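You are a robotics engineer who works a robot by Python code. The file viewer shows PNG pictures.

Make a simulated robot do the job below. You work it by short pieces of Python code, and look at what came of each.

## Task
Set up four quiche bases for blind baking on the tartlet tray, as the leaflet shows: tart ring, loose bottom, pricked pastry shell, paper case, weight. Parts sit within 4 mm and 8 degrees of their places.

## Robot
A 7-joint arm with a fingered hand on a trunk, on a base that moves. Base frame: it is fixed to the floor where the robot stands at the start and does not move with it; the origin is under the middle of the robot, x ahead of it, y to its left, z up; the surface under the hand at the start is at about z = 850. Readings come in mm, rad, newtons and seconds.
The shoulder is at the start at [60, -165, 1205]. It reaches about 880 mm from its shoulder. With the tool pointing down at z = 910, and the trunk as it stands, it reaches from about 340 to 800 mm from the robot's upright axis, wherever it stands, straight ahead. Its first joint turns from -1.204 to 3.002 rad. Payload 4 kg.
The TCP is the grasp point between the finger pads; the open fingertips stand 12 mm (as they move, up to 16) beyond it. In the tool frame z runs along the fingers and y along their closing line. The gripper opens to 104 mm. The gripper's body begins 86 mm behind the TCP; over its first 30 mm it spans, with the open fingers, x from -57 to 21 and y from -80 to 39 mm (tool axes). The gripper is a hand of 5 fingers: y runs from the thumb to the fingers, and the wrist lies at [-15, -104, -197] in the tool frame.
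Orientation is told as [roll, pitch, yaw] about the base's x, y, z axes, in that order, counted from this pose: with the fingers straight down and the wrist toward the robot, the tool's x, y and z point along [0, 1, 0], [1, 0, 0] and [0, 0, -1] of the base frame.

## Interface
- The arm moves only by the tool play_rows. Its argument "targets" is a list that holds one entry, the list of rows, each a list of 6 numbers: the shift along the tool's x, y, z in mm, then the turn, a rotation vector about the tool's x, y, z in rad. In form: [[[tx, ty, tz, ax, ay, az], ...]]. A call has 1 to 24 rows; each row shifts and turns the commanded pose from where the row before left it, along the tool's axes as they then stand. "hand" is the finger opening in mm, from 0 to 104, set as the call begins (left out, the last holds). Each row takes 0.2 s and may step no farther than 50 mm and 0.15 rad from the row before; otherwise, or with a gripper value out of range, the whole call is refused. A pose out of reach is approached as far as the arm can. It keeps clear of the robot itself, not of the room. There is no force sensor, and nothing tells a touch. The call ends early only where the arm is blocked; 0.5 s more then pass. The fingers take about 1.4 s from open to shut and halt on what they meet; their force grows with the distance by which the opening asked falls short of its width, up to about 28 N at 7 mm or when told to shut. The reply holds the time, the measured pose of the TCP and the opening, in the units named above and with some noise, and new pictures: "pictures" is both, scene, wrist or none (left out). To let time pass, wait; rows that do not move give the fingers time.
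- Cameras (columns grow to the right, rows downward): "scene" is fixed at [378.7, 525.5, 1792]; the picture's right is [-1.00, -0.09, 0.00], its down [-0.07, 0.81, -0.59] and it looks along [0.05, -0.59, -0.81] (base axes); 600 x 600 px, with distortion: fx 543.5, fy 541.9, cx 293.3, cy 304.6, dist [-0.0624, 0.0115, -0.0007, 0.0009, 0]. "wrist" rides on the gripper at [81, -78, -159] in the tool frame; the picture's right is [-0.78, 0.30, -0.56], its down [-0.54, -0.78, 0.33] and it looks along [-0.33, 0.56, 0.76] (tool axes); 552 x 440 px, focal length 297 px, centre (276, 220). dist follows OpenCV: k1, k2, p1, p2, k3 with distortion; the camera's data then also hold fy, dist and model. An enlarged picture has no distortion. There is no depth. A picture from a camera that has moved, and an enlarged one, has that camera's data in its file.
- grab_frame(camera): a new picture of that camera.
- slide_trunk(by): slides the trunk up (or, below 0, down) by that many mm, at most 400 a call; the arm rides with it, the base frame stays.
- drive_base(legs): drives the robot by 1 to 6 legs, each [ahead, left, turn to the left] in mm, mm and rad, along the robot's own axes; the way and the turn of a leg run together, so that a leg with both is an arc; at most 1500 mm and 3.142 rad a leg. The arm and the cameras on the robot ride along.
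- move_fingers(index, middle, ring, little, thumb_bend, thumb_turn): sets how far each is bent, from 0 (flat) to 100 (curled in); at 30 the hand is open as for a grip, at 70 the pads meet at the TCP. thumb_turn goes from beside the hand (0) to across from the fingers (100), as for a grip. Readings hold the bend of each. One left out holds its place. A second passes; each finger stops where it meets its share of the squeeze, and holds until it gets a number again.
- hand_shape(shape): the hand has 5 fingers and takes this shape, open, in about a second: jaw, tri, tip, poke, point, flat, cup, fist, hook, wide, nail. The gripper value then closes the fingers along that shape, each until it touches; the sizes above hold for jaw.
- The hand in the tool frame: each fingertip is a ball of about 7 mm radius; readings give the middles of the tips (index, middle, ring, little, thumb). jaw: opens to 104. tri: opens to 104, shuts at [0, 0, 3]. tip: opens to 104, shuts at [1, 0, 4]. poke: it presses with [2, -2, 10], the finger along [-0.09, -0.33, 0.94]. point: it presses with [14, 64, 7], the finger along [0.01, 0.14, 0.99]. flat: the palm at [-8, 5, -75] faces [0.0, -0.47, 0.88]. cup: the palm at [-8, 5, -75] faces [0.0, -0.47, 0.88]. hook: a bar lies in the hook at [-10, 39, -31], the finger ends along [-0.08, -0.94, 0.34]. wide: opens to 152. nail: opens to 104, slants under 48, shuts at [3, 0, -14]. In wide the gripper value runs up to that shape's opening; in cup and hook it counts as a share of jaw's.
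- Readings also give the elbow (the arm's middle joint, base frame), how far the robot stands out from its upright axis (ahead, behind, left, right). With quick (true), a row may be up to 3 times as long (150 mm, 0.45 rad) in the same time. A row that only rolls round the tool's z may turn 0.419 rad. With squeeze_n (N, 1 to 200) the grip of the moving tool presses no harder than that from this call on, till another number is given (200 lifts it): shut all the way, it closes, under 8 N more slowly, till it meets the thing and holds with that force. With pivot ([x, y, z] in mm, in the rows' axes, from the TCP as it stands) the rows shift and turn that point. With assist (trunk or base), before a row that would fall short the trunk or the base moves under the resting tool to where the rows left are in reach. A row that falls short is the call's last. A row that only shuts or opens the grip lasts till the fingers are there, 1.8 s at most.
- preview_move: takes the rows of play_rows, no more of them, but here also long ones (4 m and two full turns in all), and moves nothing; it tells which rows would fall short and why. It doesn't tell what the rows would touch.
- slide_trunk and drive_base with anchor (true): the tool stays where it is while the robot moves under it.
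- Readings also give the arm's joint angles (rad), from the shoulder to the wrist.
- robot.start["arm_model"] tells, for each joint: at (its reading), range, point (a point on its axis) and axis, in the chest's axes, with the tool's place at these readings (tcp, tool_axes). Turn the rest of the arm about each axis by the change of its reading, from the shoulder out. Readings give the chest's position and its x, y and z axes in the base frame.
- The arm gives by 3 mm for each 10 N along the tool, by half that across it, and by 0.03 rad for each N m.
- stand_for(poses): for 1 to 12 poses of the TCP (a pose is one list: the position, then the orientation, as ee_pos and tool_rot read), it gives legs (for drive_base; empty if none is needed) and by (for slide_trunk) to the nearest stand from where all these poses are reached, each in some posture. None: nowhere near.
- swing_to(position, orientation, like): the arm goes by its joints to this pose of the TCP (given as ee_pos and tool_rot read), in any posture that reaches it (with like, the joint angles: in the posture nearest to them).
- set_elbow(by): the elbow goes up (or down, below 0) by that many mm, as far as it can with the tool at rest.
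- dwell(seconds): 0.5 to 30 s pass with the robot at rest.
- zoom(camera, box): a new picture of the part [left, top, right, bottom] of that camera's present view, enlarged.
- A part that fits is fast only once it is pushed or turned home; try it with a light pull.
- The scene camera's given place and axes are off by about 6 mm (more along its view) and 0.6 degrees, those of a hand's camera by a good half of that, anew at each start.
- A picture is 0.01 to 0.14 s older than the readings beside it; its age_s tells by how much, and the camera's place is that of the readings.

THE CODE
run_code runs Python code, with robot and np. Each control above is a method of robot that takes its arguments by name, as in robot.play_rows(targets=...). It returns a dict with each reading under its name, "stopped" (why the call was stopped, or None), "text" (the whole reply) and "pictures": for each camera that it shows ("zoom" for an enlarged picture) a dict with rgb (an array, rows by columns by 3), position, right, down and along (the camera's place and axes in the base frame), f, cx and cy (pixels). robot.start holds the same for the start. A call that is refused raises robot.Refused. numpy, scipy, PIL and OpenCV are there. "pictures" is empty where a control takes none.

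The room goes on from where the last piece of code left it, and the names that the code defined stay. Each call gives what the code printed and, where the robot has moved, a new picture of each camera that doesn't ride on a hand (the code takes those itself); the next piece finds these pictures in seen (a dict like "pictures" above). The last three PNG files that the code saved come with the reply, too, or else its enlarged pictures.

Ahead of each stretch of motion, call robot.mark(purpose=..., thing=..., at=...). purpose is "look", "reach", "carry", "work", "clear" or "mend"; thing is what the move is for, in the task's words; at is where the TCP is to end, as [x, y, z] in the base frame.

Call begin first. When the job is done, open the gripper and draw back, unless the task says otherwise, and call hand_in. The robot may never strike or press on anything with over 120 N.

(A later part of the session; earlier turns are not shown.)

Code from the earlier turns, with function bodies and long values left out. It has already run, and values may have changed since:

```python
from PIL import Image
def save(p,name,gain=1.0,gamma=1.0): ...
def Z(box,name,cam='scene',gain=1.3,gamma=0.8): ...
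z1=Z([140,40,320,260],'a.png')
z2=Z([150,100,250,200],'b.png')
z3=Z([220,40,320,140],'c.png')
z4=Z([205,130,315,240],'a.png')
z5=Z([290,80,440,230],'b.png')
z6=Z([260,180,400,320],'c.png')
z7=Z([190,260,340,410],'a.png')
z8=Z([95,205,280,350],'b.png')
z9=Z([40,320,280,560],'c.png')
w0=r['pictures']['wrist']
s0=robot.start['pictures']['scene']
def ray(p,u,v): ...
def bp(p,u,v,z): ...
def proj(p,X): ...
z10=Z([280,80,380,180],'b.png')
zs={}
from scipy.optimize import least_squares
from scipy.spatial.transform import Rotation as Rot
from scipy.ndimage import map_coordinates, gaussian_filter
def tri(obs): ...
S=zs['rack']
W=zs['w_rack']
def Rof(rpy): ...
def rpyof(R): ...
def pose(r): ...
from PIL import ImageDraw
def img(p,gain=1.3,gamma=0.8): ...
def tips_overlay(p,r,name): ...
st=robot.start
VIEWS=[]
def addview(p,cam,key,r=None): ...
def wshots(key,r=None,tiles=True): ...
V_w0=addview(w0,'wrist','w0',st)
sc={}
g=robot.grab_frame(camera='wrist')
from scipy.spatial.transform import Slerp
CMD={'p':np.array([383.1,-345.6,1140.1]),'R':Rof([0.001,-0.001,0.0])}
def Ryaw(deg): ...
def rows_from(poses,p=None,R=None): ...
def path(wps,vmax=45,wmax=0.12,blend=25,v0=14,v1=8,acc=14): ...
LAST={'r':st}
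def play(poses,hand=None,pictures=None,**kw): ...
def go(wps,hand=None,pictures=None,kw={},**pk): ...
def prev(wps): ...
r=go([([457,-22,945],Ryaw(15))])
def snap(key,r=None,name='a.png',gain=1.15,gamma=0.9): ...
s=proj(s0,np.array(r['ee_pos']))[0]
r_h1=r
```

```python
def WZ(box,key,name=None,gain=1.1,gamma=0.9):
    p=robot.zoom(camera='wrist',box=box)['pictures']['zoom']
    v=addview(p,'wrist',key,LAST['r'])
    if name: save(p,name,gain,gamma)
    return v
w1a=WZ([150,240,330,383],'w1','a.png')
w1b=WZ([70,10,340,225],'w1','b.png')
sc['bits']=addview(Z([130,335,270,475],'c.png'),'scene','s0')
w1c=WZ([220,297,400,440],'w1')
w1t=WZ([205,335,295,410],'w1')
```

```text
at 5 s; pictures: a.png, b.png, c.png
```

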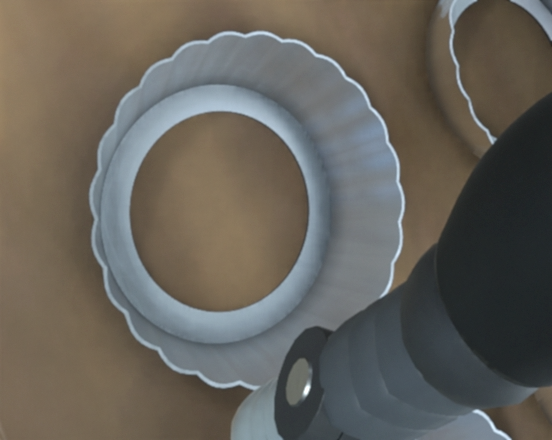

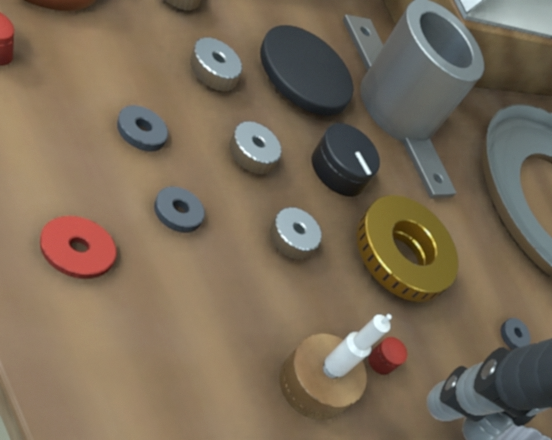

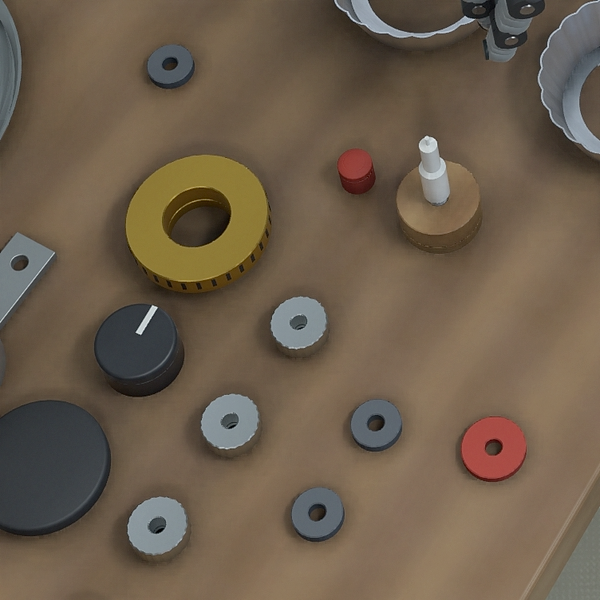

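```python
for k in ['rack','hand','hand1']: zs[k]['cam']='scene'; zs[k]['key']='s0'
for k in ['w_rack','w_rings','w_tray','w_cases','w_thumb','w_t','w_f']: zs[k]['cam']='wrist'; zs[k]['key']='w0'
for z in [z1,z2,z3,z4,z5,z6,z7,z8,z9,z10]: z['cam']='scene'; z['key']='s0'
CAL={'scene':np.zeros(6),'wrist':np.zeros(6)}
def corr(p,cal=None):
    cal=cal or CAL
    c=cal[p['cam']].copy()
    if p['cam']=='wrist' and p['key'] in cal: c=c+cal[p['key']]
    M=np.array([p['right'],p['down'],p['along']],float).T
    U,_,Vt=np.linalg.svd(M); M=U@Vt
    M2=M@Rot.from_rotvec(np.radians(c[3:])).as_matrix()
    q={k:p[k] for k in ('f','cx','cy','rgb','fy','dist') if k in p}
    q.update(position=np.array(p['position'])+M@c[:3],right=M2[:,0],down=M2[:,1],along=M2[:,2])
    return q
def rays(q,uv):
    uv=np.atleast_2d(uv)
    d=q['along']+np.outer((uv[:,0]-q['cx'])/q['f'],q['right'])+np.outer((uv[:,1]-q['cy'])/q['f'],q['down'])
    return d
def circ(c,r,n=72,e1=(1,0,0),e2=(0,1,0),a0=0,a1=360):
    t=np.radians(np.linspace(a0,a1,n,endpoint=False)); return np.array(c)+r*(np.outer(np.cos(t),e1)+np.outer(np.sin(t),e2))
def edges(p,c,r,mode='grad',mm=3.0,n=120,thr=6,e1=(1,0,0),e2=(0,1,0),a0=0,a1=360,sig=1.0):
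    q=corr(p); A=proj(q,circ(c,r,n,e1,e2,a0,a1)); B=proj(q,circ(c,r+1,n,e1,e2,a0,a1))
    T=np.gradient(A,axis=0); N=np.stack([T[:,1],-T[:,0]],1); N/=np.linalg.norm(N,axis=1)[:,None]
    N*=np.sign(((B-A)*N).sum(1))[:,None]
    sc_=q['f']/((np.array(c)-q['position'])@q['along']); L=mm*sc_
    I=gaussian_filter(p['rgb'].astype(float),(sig,sig,0)); H,Wd=I.shape[:2]
    s=np.arange(-L-2,L+2,0.25); out=[]
    for a,nn in zip(A,N):
        xy=a+np.outer(s,nn)
        if xy.min()<1 or xy[:,0].max()>Wd-2 or xy[:,1].max()>H-2: continue
        pr=np.stack([map_coordinates(I[...,k],[xy[:,1]-0.5,xy[:,0]-0.5],order=1) for k in range(3)],1)
        if mode=='ridge':
            g=pr.mean(1); k=8; sco=np.zeros(len(s)); sco[k:-k]=g[k:-k]-np.maximum(g[:-2*k],g[2*k:])
        else:
            if mode=='grad': d=np.linalg.norm(pr[8:]-pr[:-8],axis=1)
            else:
                g=mode(pr); d=g[8:]-g[:-8]
            sco=np.zeros(len(s)); sco[4:-4]=d
        i=np.argmax(sco)
        if sco[i]>thr and 8<i<len(s)-9: out.append(xy[i])
    return np.array(out).reshape(-1,2)
def cres(q,uv,c,r,nrm=(0,0,1)):
    d=rays(q,uv); nrm=np.array(nrm,float); t=((np.array(c)-q['position'])@nrm)/(d@nrm)
    X=q['position']+d*t[:,None]; return np.linalg.norm(X-np.array(c),axis=1)-r
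def fitc(p,uv,z,r=None,c0=None):
    q=corr(p); d=rays(q,uv); X=q['position']+d*((z-q['position'][2])/d[:,2])[:,None]
    c0=X[:,:2].mean(0) if c0 is None else np.array(c0)[:2]
    if r is None:
        f=lambda x: np.linalg.norm(X[:,:2]-x[:2],axis=1)-x[2]
        o=least_squares(f,np.r_[c0,np.linalg.norm(X[:,:2]-c0,axis=1).mean()],loss='cauchy',f_scale=0.5)
    else:
        f=lambda x: np.linalg.norm(X[:,:2]-x[:2],axis=1)-r
        o=least_squares(f,c0,loss='cauchy',f_scale=0.5)
    return o.x,np.abs(o.fun)
PT={'red':[(w1b,79,245),(sc['bits'],493.5,447.5)],'gA':[(w1b,180.5,206.5),(sc['bits'],376,423)],'gB':[(w1b,143.5,125),(sc['bits'],317.5,512.5)],
'n1':[(w1b,299.5,228),(sc['bits'],298.5,322)],'n2':[(w1b,258,141.5),(sc['bits'],230,421.5)],'n3':[(w1b,219,56.5),(sc['bits'],157,525.5)],
'br':[(w1b,437.5,178),(sc['bits'],19.5,262.5)],'wC':[(w1b,516.5,331),(sc['bits'],170,64),(zs['w_cases'],65,40)],'sp':[(w1b,388,317),(sc['bits'],428,139)],
'bfr':[(S,374,484),(W,29,203)],'br2':[(S,473,322),(W,172,366)],'tr':[(S,457,289),(W,187,346)],'noz':[(S,118,153),(W,491,150)],
't4':[(S,18,68),(zs['w_tray'],351,24)],'t3':[(S,531,281),(zs['w_tray'],45,251)],'wD':[(zs['w_thumb'],313,376),(sc['far'],238,514)]}
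for k,o in PT.items(): print(k,tri(o))
# ring circles per view
browns=lambda pr: pr[:,2]-pr[:,0]
def grab(p,u,v,z,r,mode,thr=6,mm=(5,2)):
    c=bp(corr(p),u,v,z)
    for m in mm:
        e=edges(p,c,r,mode,m,thr=thr); x,res=fitc(p,e,z,c0=c); c=np.r_[x[:2],z]; r=x[2]
    return e[res<1.2],x
CO=[]
todo=[('r1',z7,(277,162),(276,135)),('r2',z7,(465,245),(466,218)),('r3',z7,(155,286),(151,260)),('r4',z7,(357,395),(357,372)),
('r4',w1a,(220,211),(247,208)),('r3',zs['w_rings'],(180,166),(176,130)),('r1',zs['w_rings'],(283,343),(283,320))]
ims={}
for n,p,h,t in todo:
    e,x=grab(p,*h,841,28,browns); CO.append((n,'hole',p,e))
    e2,x2=grab(p,*t,870,45,'ridge',thr=3); CO.append((n,'rim',p,e2))
    print(n,p['key'],x,len(e),x2,len(e2))
    im=ims.setdefault(id(p),img(p,1.1,0.9)); d=ImageDraw.Draw(im)
    for u,v in np.r_[e,e2]: d.ellipse([u-1,v-1,u+1,v+1],fill=(255,0,0))
for im,n in zip(ims.values(),'abc'): im.save(n+'.png')
```

```text
red (array([503.35, 152.76, 840.24]), [1.2, 1.2])
gA (array([556.44, 146.59, 842.74]), [2.2, 2.2])
gB (array([573.92, 189.19, 844.17]), [2.1, 2.1])
n1 (array([598.1 , 105.04, 850.83]), [3.3, 3.3])
n2 (array([618.17, 154.63, 851.96]), [2.9, 2.9])
n3 (array([638.52, 203.61, 853.63]), [2.8, 2.8])
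br (array([731.7 ,  84.11, 845.41]), [4.2, 4.2])
wC (array([685.58, -25.48, 847.8 ]), [5.0, 4.7, 0.7])
sp (array([544.63,  39.23, 910.24]), [4.0, 4.0])
bfr (array([ 361.47, -168.3 ,  838.88]), [1.0, 1.0])
br2 (array([ 328.22, -247.61,  838.1 ]), [1.1, 1.1])
tr (array([ 335.64, -248.42,  855.82]), [1.1, 1.1])
noz (array([ 469.71, -311.81,  847.01]), [0.2, 0.2])
t4 (array([ 517.82, -369.57,  830.8 ]), [1.9, 1.9])
t3 (array([ 306.24, -273.37,  833.66]), [1.5, 1.5])
wD (array([ 405.44, -686.23,  813.2 ]), [2.4, 2.4])
r1 s0 [ 517.86 -167.11   27.83] 110 [ 517.14 -164.2    45.28] 116
r2 s0 [ 411.02 -121.87   27.9 ] 120 [ 410.92 -119.31   45.15] 106
r3 s0 [571.37 -80.48  27.93] 120 [570.52 -78.15  45.17] 112
r4 s0 [458.13 -24.72  28.  ] 120 [457.74 -22.48  45.33] 96
r4 w1 [457.38 -35.67  29.01] 120 [456.11 -34.68  46.78] 104
r3 w0 [572.66 -83.04  28.3 ] 120 [570.34 -84.52  45.88] 116
r1 w0 [ 518.15 -171.45   28.34] 120 [ 516.32 -172.23   45.97] 113
at 5 s; pictures: a.png, b.png, c.png
```

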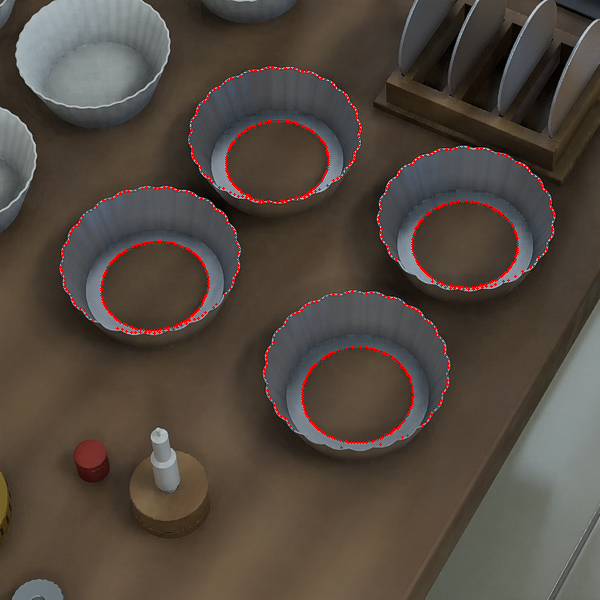

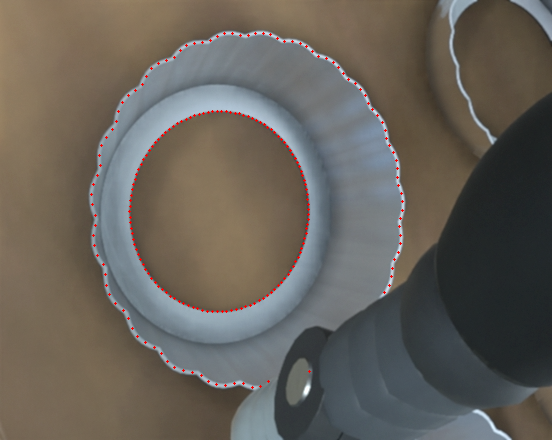

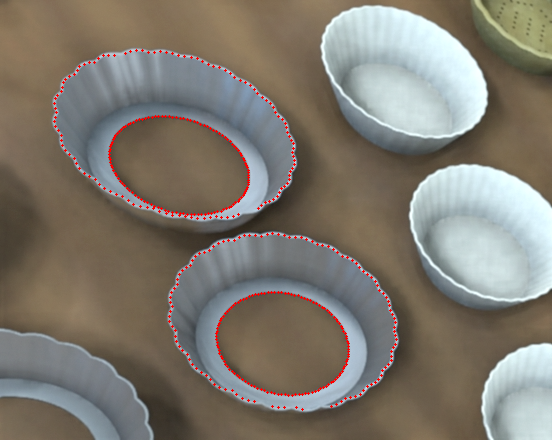

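```python
TIPS=[(zs['hand'],st,4,467,428),(zs['hand'],st,0,103,418),(zs['hand1'],r_h1,4,470,336),(zs['hand1'],r_h1,0,129,408),(zs['w_t'],st,4,215,283),(zs['w_f'],st,0,115,212),(zs['w_f'],st,1,203,280)]
SAMEZ=[['gA','gB','wC','wD'],['n1','n2','n3'],['t3','t4'],['bfr','br2']]
# circle kinds: (object type, kind) -> z, r
KIND={'hole':[848,28.0],'rim':[880,45.0]}
OBJ={'r1':[516,-165],'r2':[410,-120],'r3':[570,-80],'r4':[457,-25]}
PX={k:tri(o)[0] for k,o in PT.items()}
def BA(tipsig=2.0,verbose=True):
    keys=sorted({p['key'] for o in PT.values() for p,_,_ in o if p['cam']=='wrist'}|{p['key'] for _,_,p,_ in CO if p['cam']=='wrist'})
    blocks=[('cal','scene',CAL['scene']),('cal','wrist',CAL['wrist'])]+[('cal',k,CAL.get(k,np.zeros(6))) for k in keys]
    blocks+=[('pt',k,PX.get(k,tri(PT[k])[0])) for k in PT]+[('kind',k,KIND[k]) for k in sorted({c[1] for c in CO})]+[('obj',k,OBJ[k]) for k in sorted({c[0] for c in CO})]
    x0=np.concatenate([np.array(b[2],float) for b in blocks])
    def unp(x):
        D={'cal':{},'pt':{},'kind':{},'obj':{}};i=0
        for t,k,v in blocks: D[t][k]=x[i:i+len(v)];i+=len(v)
        return D
    def f(x,parts=False):
        D=unp(x);cal=D['cal'];R_={};Q={}
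        def cq(p):
            if id(p) not in Q: Q[id(p)]=corr(p,cal)
            return Q[id(p)]
        R_['prior']=np.r_[cal['scene']/np.array([5,5,9,.5,.5,.5]),cal['wrist']/np.array([3,3,4,.3,.3,.3])]
        R_['view']=np.concatenate([cal[k]/np.array([.4,.4,.4,.08,.08,.08]) for k in keys])
        def pr(q,X,u,v):
            d=X-q['position'];z=d@q['along']
            return np.array([d@q['right']-(u-q['cx'])/q['f']*z,d@q['down']-(v-q['cy'])/q['f']*z])
        for k,o in PT.items(): R_['pt_'+k]=np.concatenate([pr(cq(p),D['pt'][k],u,v)/0.5 for p,u,v in o])
        R_['tips']=np.concatenate([pr(cq(p),pose(r)[0]+pose(r)[1]@np.array(r['fingertips'][i]),u,v)/tipsig for p,r,i,u,v in TIPS])
        R_['samez']=np.concatenate([[(D['pt'][k][2]-D['pt'][g[0]][2])/0.3 for k in g[1:]] for g in SAMEZ])
        for j,(n,kd,p,e) in enumerate(CO):
            z,r=D['kind'][kd]; R_['c%d_%s_%s_%s'%(j,n,kd,p['key'])]=cres(cq(p),e,np.r_[D['obj'][n],z],r)/(0.4*np.sqrt(len(e)/8))
        return R_ if parts else np.concatenate(list(R_.values()))
    o=least_squares(f,x0,loss='soft_l1',f_scale=2.0)
    D=unp(o.x); CAL.update(D['cal']); PX.update(D['pt']); KIND.update(D['kind']); OBJ.update(D['obj'])
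    sd=unp(np.sqrt(np.diag(np.linalg.inv(o.jac.T@o.jac))))
    if verbose:
        for t in ['cal','kind','obj']:
            for k in D[t]: print(t,k,D[t][k],'+-',sd[t][k])
        R_=f(o.x,True); print({k:round(float(np.sqrt((v**2).sum())),1) for k,v in R_.items()}); print('tips mm',R_['tips']*tipsig)
    return D
D=BA()
for k in PX: print(k,PX[k])
```

```text
cal scene [ 2.62 -2.55  4.86  0.35 -0.03 -0.12] +- [2.71 2.18 2.68 0.11 0.14 0.13]
cal wrist [-0.77 -3.18  1.99  0.12 -0.07 -0.12] +- [0.94 1.29 1.8  0.16 0.13 0.12]
cal w0 [-0.07 -0.1  -0.05  0.03 -0.04 -0.03] +- [0.39 0.38 0.38 0.07 0.08 0.07]
cal w1 [ 0.06  0.05  0.07 -0.02  0.03  0.02] +- [0.39 0.38 0.38 0.07 0.08 0.07]
kind hole [852.33  27.65] +- [1.95 0.08]
kind rim [877.05  45.03] +- [1.91 0.12]
obj r1 [ 515.53 -170.89] +- [1.11 1.42]
obj r2 [ 409.7  -126.14] +- [1.   1.34]
obj r3 [568.28 -84.64] +- [1.2  1.43]
obj r4 [456.04 -29.53] +- [1.06 1.31]
{'prior': 1.8, 'view': 1.0, 'pt_red': 0.1, 'pt_gA': 0.1, 'pt_gB': 0.4, 'pt_n1': 0.2, 'pt_n2': 0.3, 'pt_n3': 0.6, 'pt_br': 0.5, 'pt_wC': 1.9, 'pt_sp': 0.0, 'pt_bfr': 0.9, 'pt_br2': 1.0, 'pt_tr': 0.1, 'pt_noz': 3.0, 'pt_t4': 1.1, 'pt_t3': 0.5, 'pt_wD': 0.8, 'tips': 1.3, 'samez': 0.4, 'c0_r1_hole_s0': 1.5, 'c1_r1_rim_s0': 3.1, 'c2_r2_hole_s0': 1.1, 'c3_r2_rim_s0': 3.1, 'c4_r3_hole_s0': 1.0, 'c5_r3_rim_s0': 3.2, 'c6_r4_hole_s0': 1.0, 'c7_r4_rim_s0': 2.8, 'c8_r4_hole_w1': 0.5, 'c9_r4_rim_w1': 2.8, 'c10_r3_hole_w0': 1.0, 'c11_r3_rim_w0': 3.0, 'c12_r1_hole_w0': 0.9, 'c13_r1_rim_w0': 3.0}
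tips mm [-0.78 -0.26  0.51 -0.26 -0.04 -0.53  0.83 -0.05  0.01 -2.03 -0.38  0.13 -0.59 -0.24]
red [498.82 148.48 854.9 ]
gA [550.6  142.81 856.2 ]
gB [568.1  184.18 856.16]
n1 [591.41 102.84 863.52]
n2 [611.41 150.93 863.48]
n3 [631.94 198.72 863.55]
br [723.9   82.72 855.53]
wC [680.56 -25.67 856.21]
sp [538.81  39.33 922.45]
bfr [ 361.61 -169.19  855.39]
br2 [ 329.46 -246.18  855.48]
tr [ 336.66 -246.73  873.67]
noz [ 466.56 -307.1   866.64]
t4 [ 513.16 -362.16  852.25]
t3 [ 308.19 -270.87  852.3 ]
wD [ 402.94 -647.27  856.23]
at 5 s; pictures: none, as the robot has not moved
```

```python
def show(p,curves=[],pts=[],name='a.png',gain=1.3,gamma=0.8,scale=1):
    im=img(p,gain,gamma)
    if scale!=1: im=im.resize((int(im.width*scale),int(im.height*scale)),Image.LANCZOS)
    d=ImageDraw.Draw(im); q=corr(p); cols=[(255,0,0),(0,255,0),(255,255,0),(0,255,255),(255,0,255)]
    for i,c in enumerate(curves):
        for u,v in proj(q,c)*scale-0.5: d.ellipse([u-.6,v-.6,u+.6,v+.6],fill=cols[i%5])
    for u,v in np.array(pts).reshape(-1,2)*scale: d.ellipse([u-1,v-1,u+1,v+1],fill=(255,0,0))
    im.save(name)
q6=corr(z6)
C=[bp(q6,u,v,852.2) for u,v in [(240,7),(583,135),(413,396),(47,242)]]
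print(np.array(C),[np.linalg.norm(C[i]-C[i-1]) for i in range(4)],[np.degrees(np.arctan2(*(C[i]-C[i-1])[1::-1])) for i in range(4)])
H={n:bp(q6,u,v,860)[:2] for n,(u,v) in dict(h1=(279,86),h2=(452,153),h3=(366,280),h4=(185,206)).items()}
print(H,np.mean(C,0),np.mean(list(H.values()),0))
cv=[circ([*h,z],r,36) for h in H.values() for z,r in [(860,42),(860,40),(852,40)]]
show(sc['tray2'],[],name='a.png',gain=2.0,scale=1.7)
show(zs['w_tray'],[],name='b.png',gain=1.5,scale=2)
```

```text
[[ 420.08 -566.15  852.2 ]
 [ 215.44 -475.08  852.2 ]
 [ 308.07 -269.83  852.2 ]
 [ 513.15 -361.75  852.2 ]] [np.float64(224.58852708947836), np.float64(223.98734481439595), np.float64(225.1847436138253), np.float64(224.73804771189225)] [np.float64(-114.48112477814614), np.float64(156.00914395346442), np.float64(65.71098127232477), np.float64(-24.144177297265013)]
{'h1': array([ 392.32, -490.78]), 'h2': array([ 291.16, -445.07]), 'h3': array([ 336.15, -342.83]), 'h4': array([ 438.7 , -389.02])} [ 364.18 -418.2   852.2 ] [ 364.58 -416.92]
at 5 s; pictures: a.png, b.png
```

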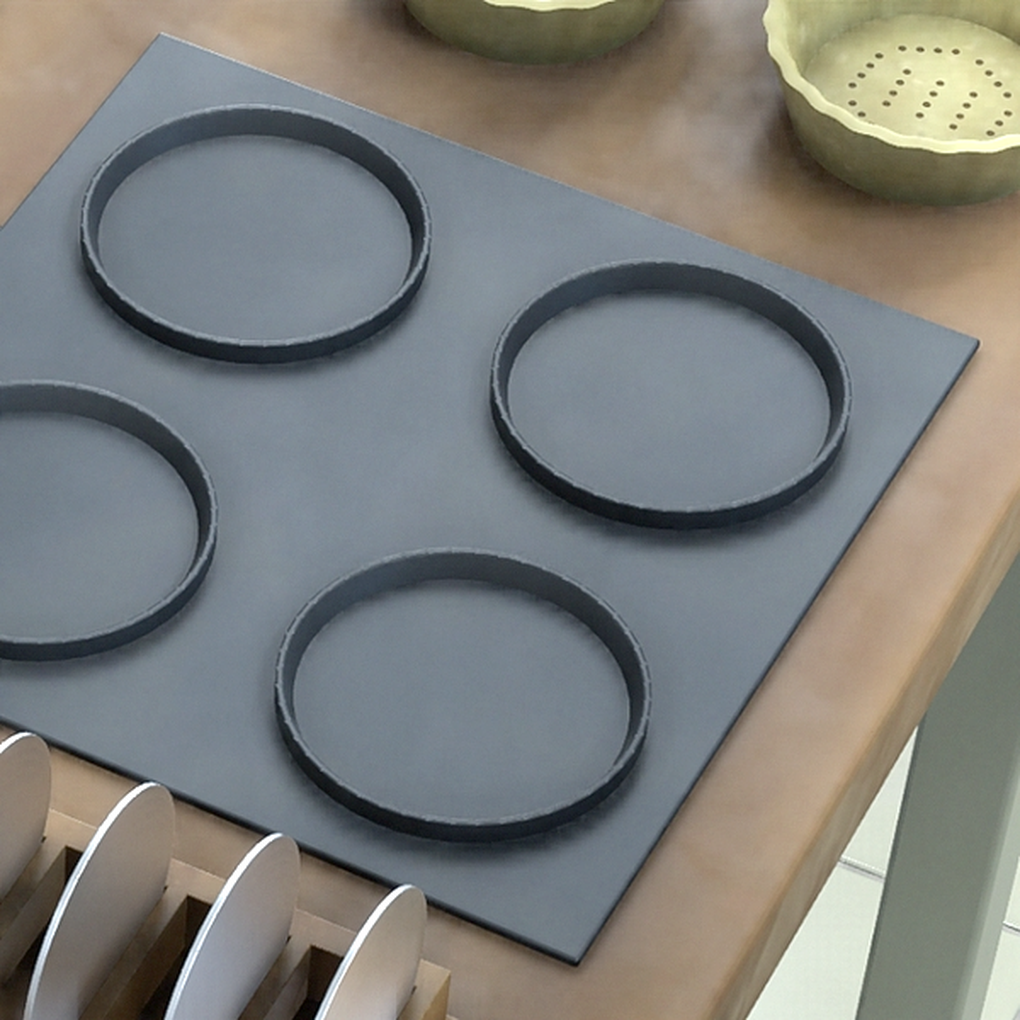

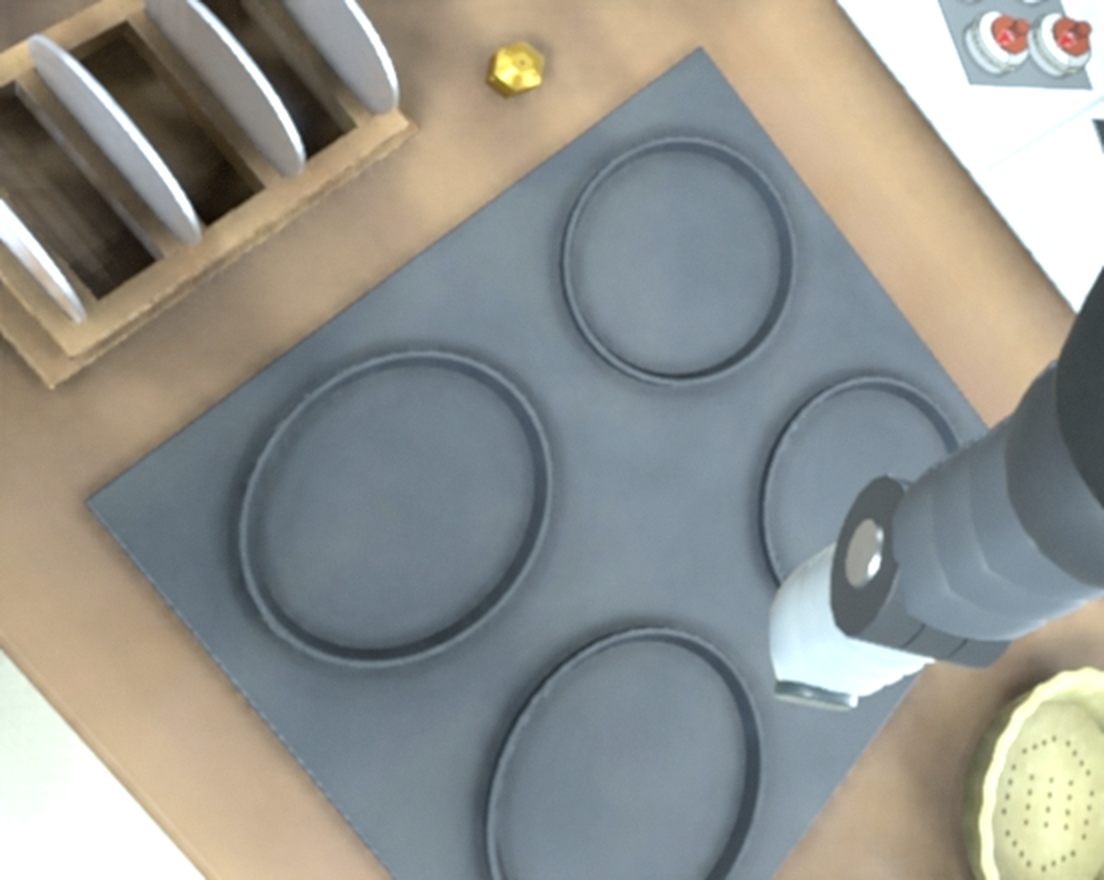

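```python
TY=np.radians(-24.25); B_=np.array([np.cos(TY),np.sin(TY)]); A_=np.array([-np.sin(TY),np.cos(TY)]); TC=np.array([364.2,-418.2])
H={'h1':TC+56*(-A_+B_),'h2':TC+56*(-A_-B_),'h3':TC+56*(A_-B_),'h4':TC+56*(A_+B_)}
print(H)
cv=[circ([*h,z],r,36) for h in H.values() for z,r in [(861,42.3),(852.3,38),(852.3,39.6)]]
show(sc['tray2'],cv,name='a.png',gain=2.0,scale=1.7)
show(zs['w_tray'],cv,name='b.png',gain=1.5,scale=2)
qS=corr(S)
# discs
A3=np.r_[A_,0];B3=np.r_[B_,0];Z3=np.array([0,0,1.])
for u,v in [(112,333),(365,432),(457,289),(137,322),(210,353),(284,384),(359,416)]:
    X=bp(qS,u,v,873.6); print(X,'a',X[:2]@A_,'b',X[:2]@B_)
```

```text
{'h1': array([ 392.26, -492.26]), 'h2': array([ 290.14, -446.26]), 'h3': array([ 336.14, -344.14]), 'h4': array([ 438.26, -390.14])}
[ 460.31 -214.19  873.6 ] a -6.234057421934759 b 507.6625520871868
[ 366.51 -177.92  873.6 ] a -11.690397902746522 b 407.2413288463494
[ 336.63 -246.78  873.6 ] a -86.74708036865242 b 408.2811512306548
[ 451.79 -220.16  873.6 ] a -15.175485223558352 b 502.3447713475473
[ 424.17 -208.34  873.6 ] a -15.738634613246417 b 472.30920194045393
[ 396.59 -196.72  873.6 ] a -16.471197091972154 b 442.3930047190323
[ 369.03 -184.85  873.6 ] a -16.972077638022174 b 412.3866150523671
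at 5 s; pictures: a.png, b.png
```

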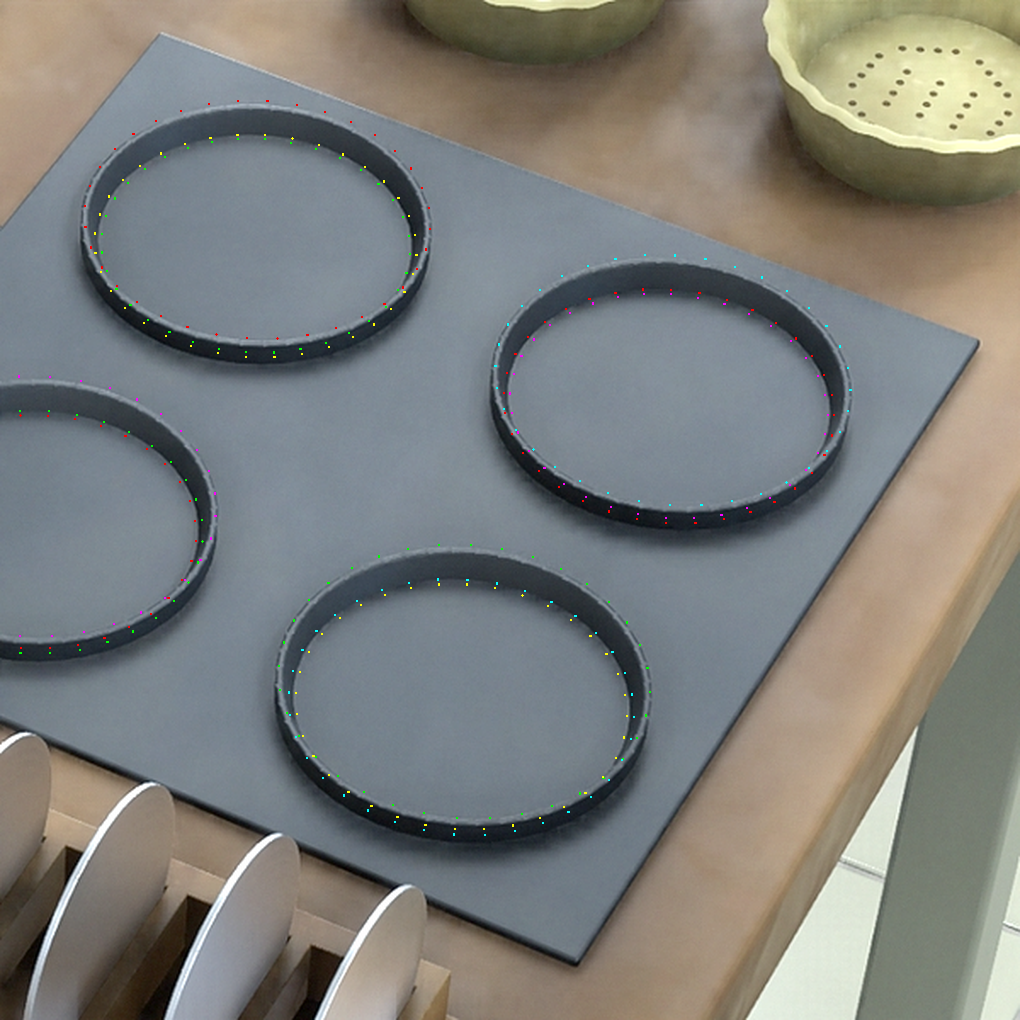

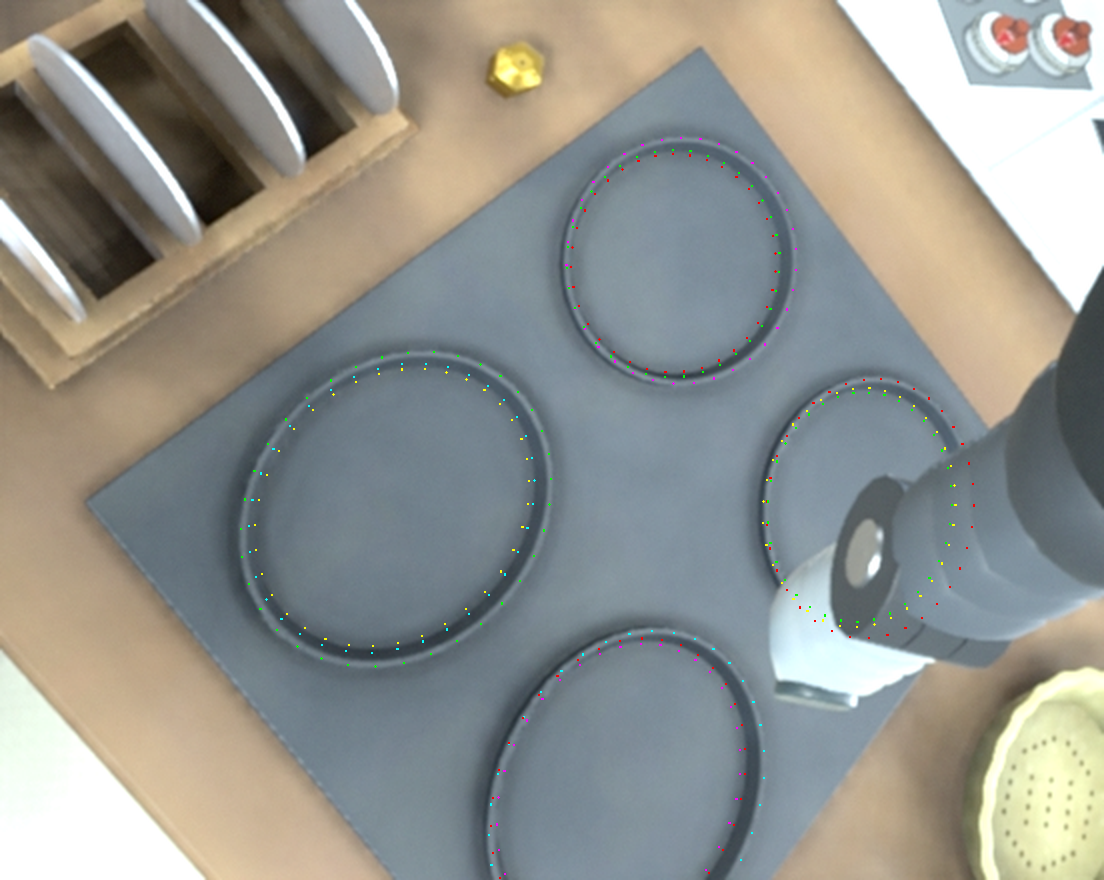

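```python
AM=st['arm_model']; AT=np.array(AM['at']); AP=np.array(AM['point']); AX=np.array(AM['axis']); AX/=np.linalg.norm(AX,axis=1)[:,None]; RG=np.array(AM['range'])
TA=np.array(AM['tool_axes']).T
def fk(q,chest=(0,-3,1204.4),CR=np.eye(3)):
    R=np.eye(3);t=np.zeros(3);pts=[]
    for i in range(7):
        pts.append(R@AP[i]+t)
        Ri=Rot.from_rotvec(AX[i]*(q[i]-AT[i])).as_matrix()
        t=R@(AP[i]-Ri@AP[i])+t; R=R@Ri
    return CR@(R@np.array(AM['tcp'])+t)+chest,CR@R@TA,np.array(pts)@CR.T+chest
r=LAST['r']; print(fk(r['joint angles'],np.array(r['chest position']),np.array(r['chest axes']).T))
def ik(p,R,q0,chest=(0,-3,1204.4),w=0.5):
    q0=np.array(q0,float)
    def f(q):
        a,b,_=fk(q,np.array(chest)); return np.r_[a-p,200*Rot.from_matrix(b@R.T).as_rotvec(),w*(q-q0)]
    o=least_squares(f,np.clip(q0,RG[:,0]+1e-3,RG[:,1]-1e-3),bounds=(RG[:,0],RG[:,1])); return o.x,np.linalg.norm(o.fun[:6]),fk(o.x,np.array(chest))[2]
q=r['joint angles']
for p in [[456,-30,866],[410,-126,866],[516,-171,866],[568,-85,866],[392,-492,868],[290,-446,868],[336,-344,868]]:
    qq,e,pts=ik(np.array(p,float),Ryaw(15),q); print(p,qq,round(e,1),'elbow',pts[3],'wrist',pts[5])
pv=robot.preview_move(targets=[[[0,0,80,0,0,0]]]); print({k:v for k,v in pv.items() if k!='pictures'})
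Z([300,130,540,330],'a.png');
```

```text
(array([457.16, -16.07, 947.19]), array([[-0.26,  0.97, -0.  ],
       [ 0.97,  0.26, -0.  ],
       [-0.  , -0.  , -1.  ]]), array([[  62.8 ,  -93.2 , 1204.48],
       [  62.82, -163.2 , 1204.53],
       [ 127.41, -224.09, 1154.36],
       [ 292.33, -352.15, 1038.43],
       [ 326.98, -258.19, 1067.66],
       [ 360.75,  -57.42, 1144.66],
       [ 392.6 ,  -48.93, 1100.66]]))
[456, -30, 866] [ 0.76  0.7  -1.16  2.17  0.44 -1.41  1.01] 0.0 elbow [ 252.44 -370.07 1014.95] wrist [ 359.06  -71.51 1063.17]
[410, -126, 866] [ 0.65  1.08 -1.11  2.35  0.49 -1.2   1.01] 0.0 elbow [ 172.94 -455.81 1071.78] wrist [ 313.06 -167.51 1063.17]
[516, -171, 866] [ 0.75  1.02 -1.03  2.    0.73 -1.05  0.72] 0.0 elbow [ 198.45 -445.03 1072.76] wrist [ 419.07 -212.51 1063.18]
[568, -85, 866] [ 0.86  0.71 -1.06  1.82  0.65 -1.18  0.74] 0.0 elbow [ 268.42 -373.66 1037.11] wrist [ 471.07 -126.51 1063.18]
[392, -492, 868] [-0.17  0.69  0.72  1.72  1.1  -1.47 -0.65] 0.0 elbow [  31.31 -390.36  952.31] wrist [ 295.1  -533.54 1065.19]
[290, -446, 868] [ 0.39  2.03 -1.34  2.05  0.41  0.13  1.05] 0.0 elbow [  13.44 -476.85 1330.61] wrist [ 193.06 -487.5  1065.17]
[336, -344, 868] [ 0.69  1.85 -1.4   2.26  0.75 -0.33  0.72] 0.0 elbow [  14.38 -495.75 1265.65] wrist [ 239.07 -385.5  1065.18]
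{'stopped': None, 'text': 'every row is in reach\nfingertips at the last pose, as now bent (base frame): [[510.0, 3.0, 863.0], [516.0, -14.0, 862.0], [456.0, -47.0, 921.0], [458.0, -58.0, 928.0], [398.0, -37.0, 864.0]]', 'every row is in reach': '', 'fingertips at the last pose, as now bent (base frame)': [[510.0, 3.0, 863.0], [516.0, -14.0, 862.0], [456.0, -47.0, 921.0], [458.0, -58.0, 928.0], [398.0, -37.0, 864.0]]}
at 5 s; pictures: scene, a.png
```

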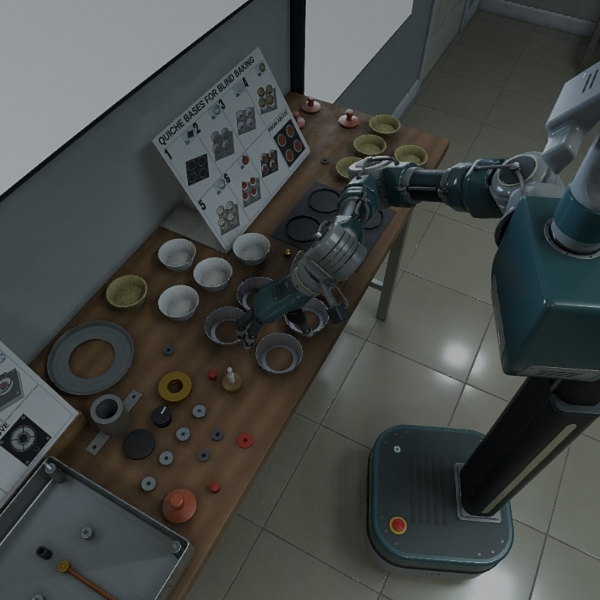

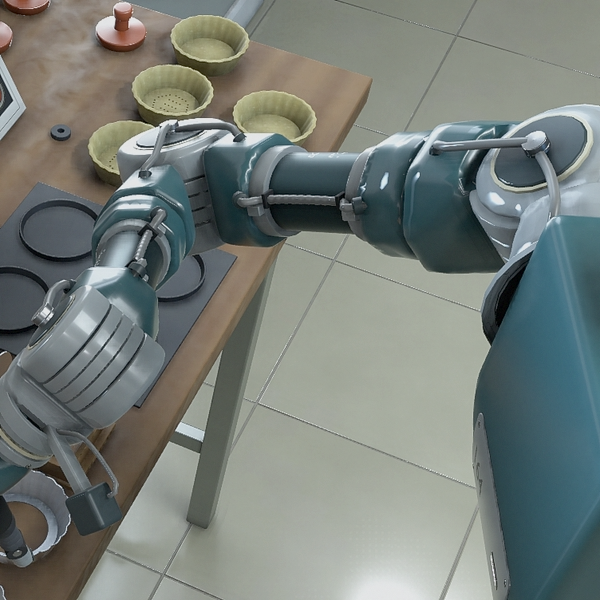

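```python
g=robot.grab_frame(camera='wrist'); print([k for k in g.keys()])
def err():
    p,R=pose(LAST['r']); return p-CMD['p']
e=err()
tg=np.r_[OBJ['r4'],872]-e
r=go([(np.r_[tg[:2],905],Ryaw(15)),(tg,Ryaw(15))],vmax=30,v1=6,acc=10)
v=snap('w2',name='a.png')
def grip(opening,sq=None,n=1):
    kw={} if sq is None else {'squeeze_n':sq}
    r=robot.play_rows(targets=[[[0,0,0,0,0,0]]*n],hand=opening,**kw); LAST['r']=r
    print('t',r['time_s'],'gap',r['finger_gap'],'pos',r['ee_pos'],'tips',r['fingertips'],'bend',r['bend'],r['stopped']); return r
def SZ(X,half=50,name='b.png',gain=1.4,gamma=0.8):
    s=proj(s0,np.array(X,float))[0]; u=int(np.clip(s[0],half,600-half)); v=int(np.clip(s[1]+3,half,600-half))
    p=robot.zoom(camera='scene',box=[u-half,v-half,u+half,v+half])['pictures']['zoom']; p['cam']='scene';p['key']='s0'
    if name: save(p,name,gain,gamma)
    return p
SZ([*OBJ['r4'],880]);
```

```text
['stopped', 'text', 'taken', 'pictures']
t 6.4 pos [456.4 -30.4 874.2] err [0.16 0.83 2.8 ] rot err deg [ 0.02  0.36 -0.16] gap 102.0 stop None
at 6 s; pictures: scene, a.png, b.png
```

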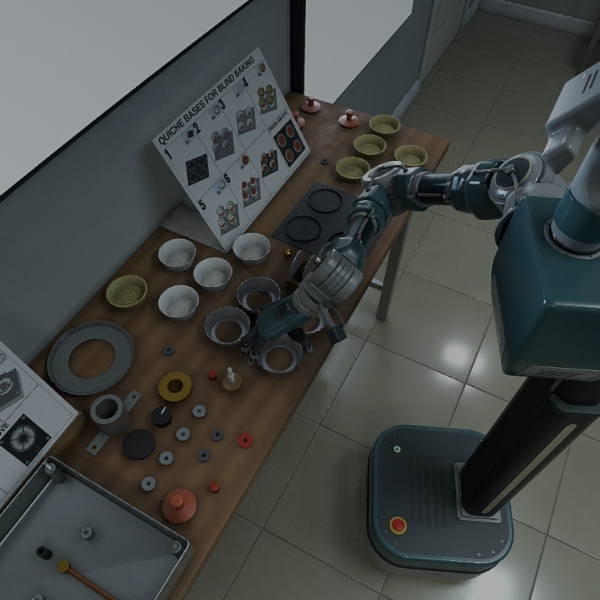

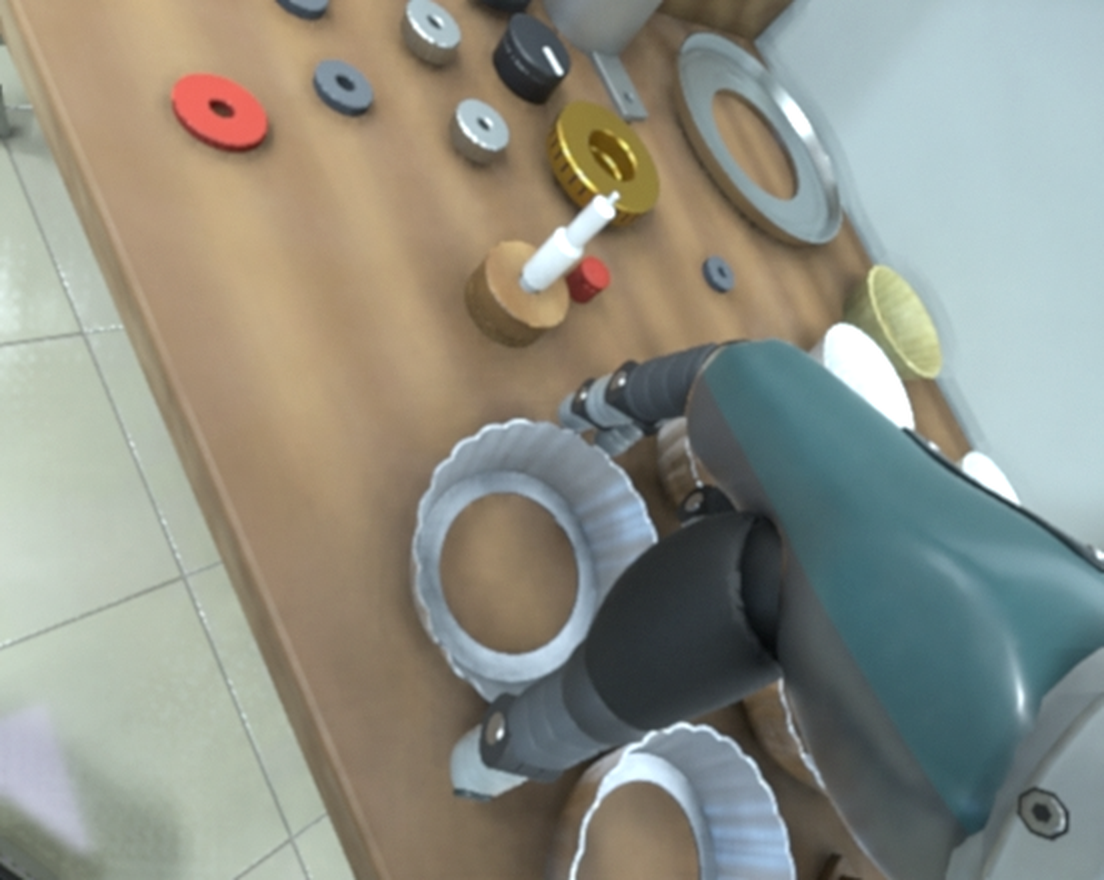

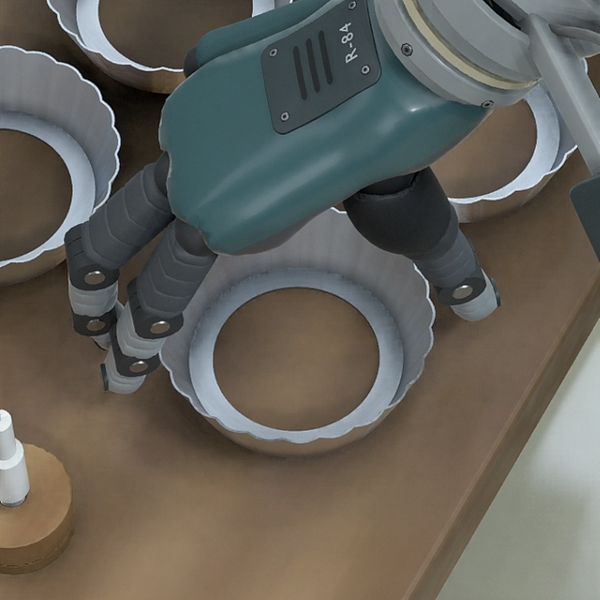

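```python
def addring(n,p,z_off=0,kinds=('hole','rim'),c=None):
    c=OBJ[n] if c is None else c
    out={}
    for kd in kinds:
        z,rr=KIND[kd]; mode=browns if kd=='hole' else 'ridge'
        e=edges(p,[*c,z+z_off],rr,mode,2.5,thr=10 if kd=='hole' else 4); x,res=fitc(p,e,z+z_off,c0=c); e=e[res<1.2]
        print(n,kd,x,len(e)); CO.append((n,kd,p,e))
w2a=WZ([180,195,370,365],'w2'); addring('r4',w2a)
w2b=WZ([70,0,380,200],'w2','a.png')
for k in ['red','gA','n1','n2','br','wC','sp']: print(k,proj(corr(w2b),PX[k]))
r=grip(70,sq=8)
```

```text
r4 hole [456.97 -30.27  27.78] 120
r4 rim [456.92 -30.28  45.39] 69
red [[70.63 98.62]]
gA [[180.74  75.16]]
n1 [[304.89 110.89]]
n2 [[260.41  20.37]]
br [[433.95  87.88]]
wC [[515.91 242.33]]
sp [[419.86 175.09]]
t 7.7 gap 84.3 pos [456.5, -30.3, 874.4] tips [[9.1, 49.3, 4.3], [-8.3, 47.9, 3.8], [-25.3, -8.1, -61.4], [-36.4, -8.1, -66.7], [-0.2, -51.8, 3.4]] bend [38.0, 39.0, 99.0, 100.0, 37.0, 98.0] None
at 8 s; pictures: scene, a.png
```

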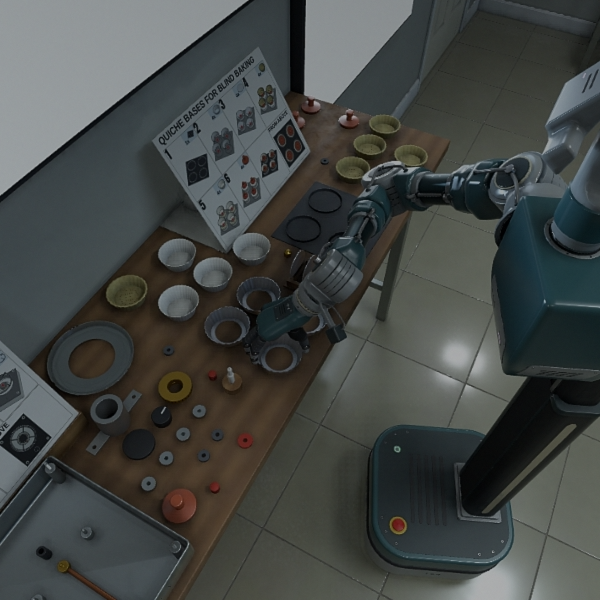

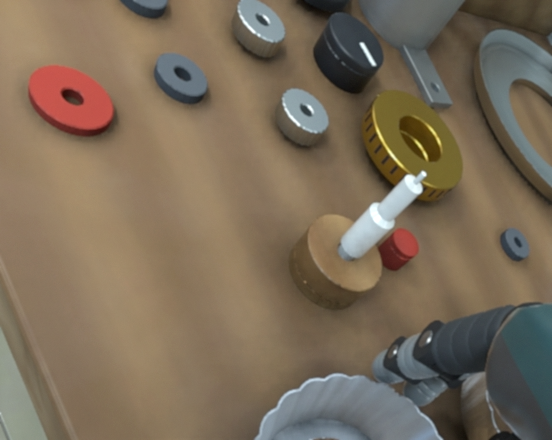

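```python
for k,(u,v) in dict(red=(72.5,97),gA=(183,73.5),n1=(307,109.5),n2=(262.5,19),br=(435.5,87),wC=(518,242),sp=(424,173)).items(): PT[k].append((w2b,u,v))
D=BA(verbose=False); print({k:CAL[k] for k in CAL},KIND,OBJ,PX['t3'],PX['t4'])
print('leaflet foot',[(X[:2]@A_,X[:2]@B_) for X in [bp(corr(z1),293,583,850),bp(corr(z1),517,310,850)]])
print('leaflet top',tri([(corr(z1),91,278),(corr(V_w0),349,57)]))
def fit_held(p,c0,circles,n0=(0,0,1),mm=(4,2,1.5),name=None):
    """circles: (dz, r, mode, thr); returns centre and normal"""
    q=corr(p); c=np.array(c0,float); n=np.array(n0,float)
    def basis(n):
        e1=np.cross([0,1,0.01],n); e1/=np.linalg.norm(e1); return e1,np.cross(n,e1)
    for m in mm:
        e1,e2=basis(n)
        E=[edges(p,c+dz*n,r,mode,m,thr=thr,e1=e1,e2=e2) for dz,r,mode,thr in circles]
        def nn(x): v=n+x[3]*e1/50+x[4]*e2/50; return v/np.linalg.norm(v)
        f=lambda x: np.concatenate([cres(q,e,x[:3]+ci[0]*nn(x),ci[1],nn(x)) for e,ci in zip(E,circles) if len(e)]+[0.1*x[3:],0.05*(x[:3]-c)])
        o=least_squares(f,np.r_[c,0,0],loss='cauchy',f_scale=0.4); c,n=o.x[:3],nn(o.x)
    if name:
        e1,e2=basis(n); show(p,[circ(c+ci[0]*n,ci[1],60,e1,e2) for ci in circles],name=name,gain=1.15,gamma=0.9,scale=1.3)
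    print('centre',c,'tilt deg',np.degrees(n[:2]),'inliers',[(int((np.abs(cres(q,e,c+ci[0]*n,ci[1],n))<1).sum()) if len(e) else 0) for e,ci in zip(E,circles)])
    return c,n
RINGC=lambda: [(0,KIND['hole'][1],'grad',8),(KIND['rim'][0]-KIND['hole'][0],KIND['rim'][1],'ridge',4)]
p=WZ([180,195,370,365],'g1'); c,n=fit_held(p,[*OBJ['r4'],KIND['hole'][0]],RINGC())
P,R=pose(LAST['r']); off=R.T@(c-P); print('in tool',off)
robot.mark(purpose='carry',thing='tart ring',at=[*H['h1'],877])
Y=Ryaw(15)
r=go([([456,-35,975],Y),([*(H['h1']+[4,25]),975],Y),([*H['h1'],900],Y)],blend=50)
P,R=pose(r); p=WZ([150,180,390,395],'w3'); c,n=fit_held(p,P+R@off,RINGC(),name='a.png'); print('in tool',R.T@(c-P))
snap('w3',name='b.png'); SZ([*H['h1'],880],name='c.png');
```

```text
{'scene': array([ 2.74, -2.54,  6.06,  0.37, -0.04, -0.09]), 'wrist': array([-1.  , -3.22,  1.87,  0.13, -0.05, -0.11]), 'w0': array([-0.07, -0.15, -0.07,  0.04, -0.04, -0.02]), 'w1': array([ 0.35,  0.02, -0.05, -0.01,  0.07,  0.02]), 'w2': array([-0.28,  0.08,  0.15, -0.02, -0.03, -0.01])} {'hole': array([853.19,  27.6 ]), 'rim': array([877.82,  44.97])} {'r1': array([ 515.33, -170.73]), 'r2': array([ 409.7 , -125.98]), 'r3': array([568.01, -84.63]), 'r4': array([455.99, -29.52])} [ 308.32 -270.52  853.08] [ 512.94 -361.73  853.03]
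leaflet foot [(np.float64(-22.71395405390504), np.float64(678.588234336593)), (np.float64(-444.9000990757335), np.float64(687.6157743068123))]
leaflet top (array([ 745.07, -355.39, 1114.99]), [0.6, 0.6])
centre [456.34 -30.03 854.91] tilt deg [-0.68 -0.41] inliers [120, 60]
in tool [ 0.26  0.01 19.49]
t 11.6 pos [ 388.7 -492.4  901.1] err [-3.56 -0.14  1.1 ] rot err deg [-0.14  0.08 -0.05] gap 84.4 stop None
centre [ 389.53 -491.42  881.65] tilt deg [-0.92 -0.85] inliers [120, 48]
in tool [ 0.77  1.09 19.45]
at 12 s; pictures: scene, a.png, b.png, c.png
```

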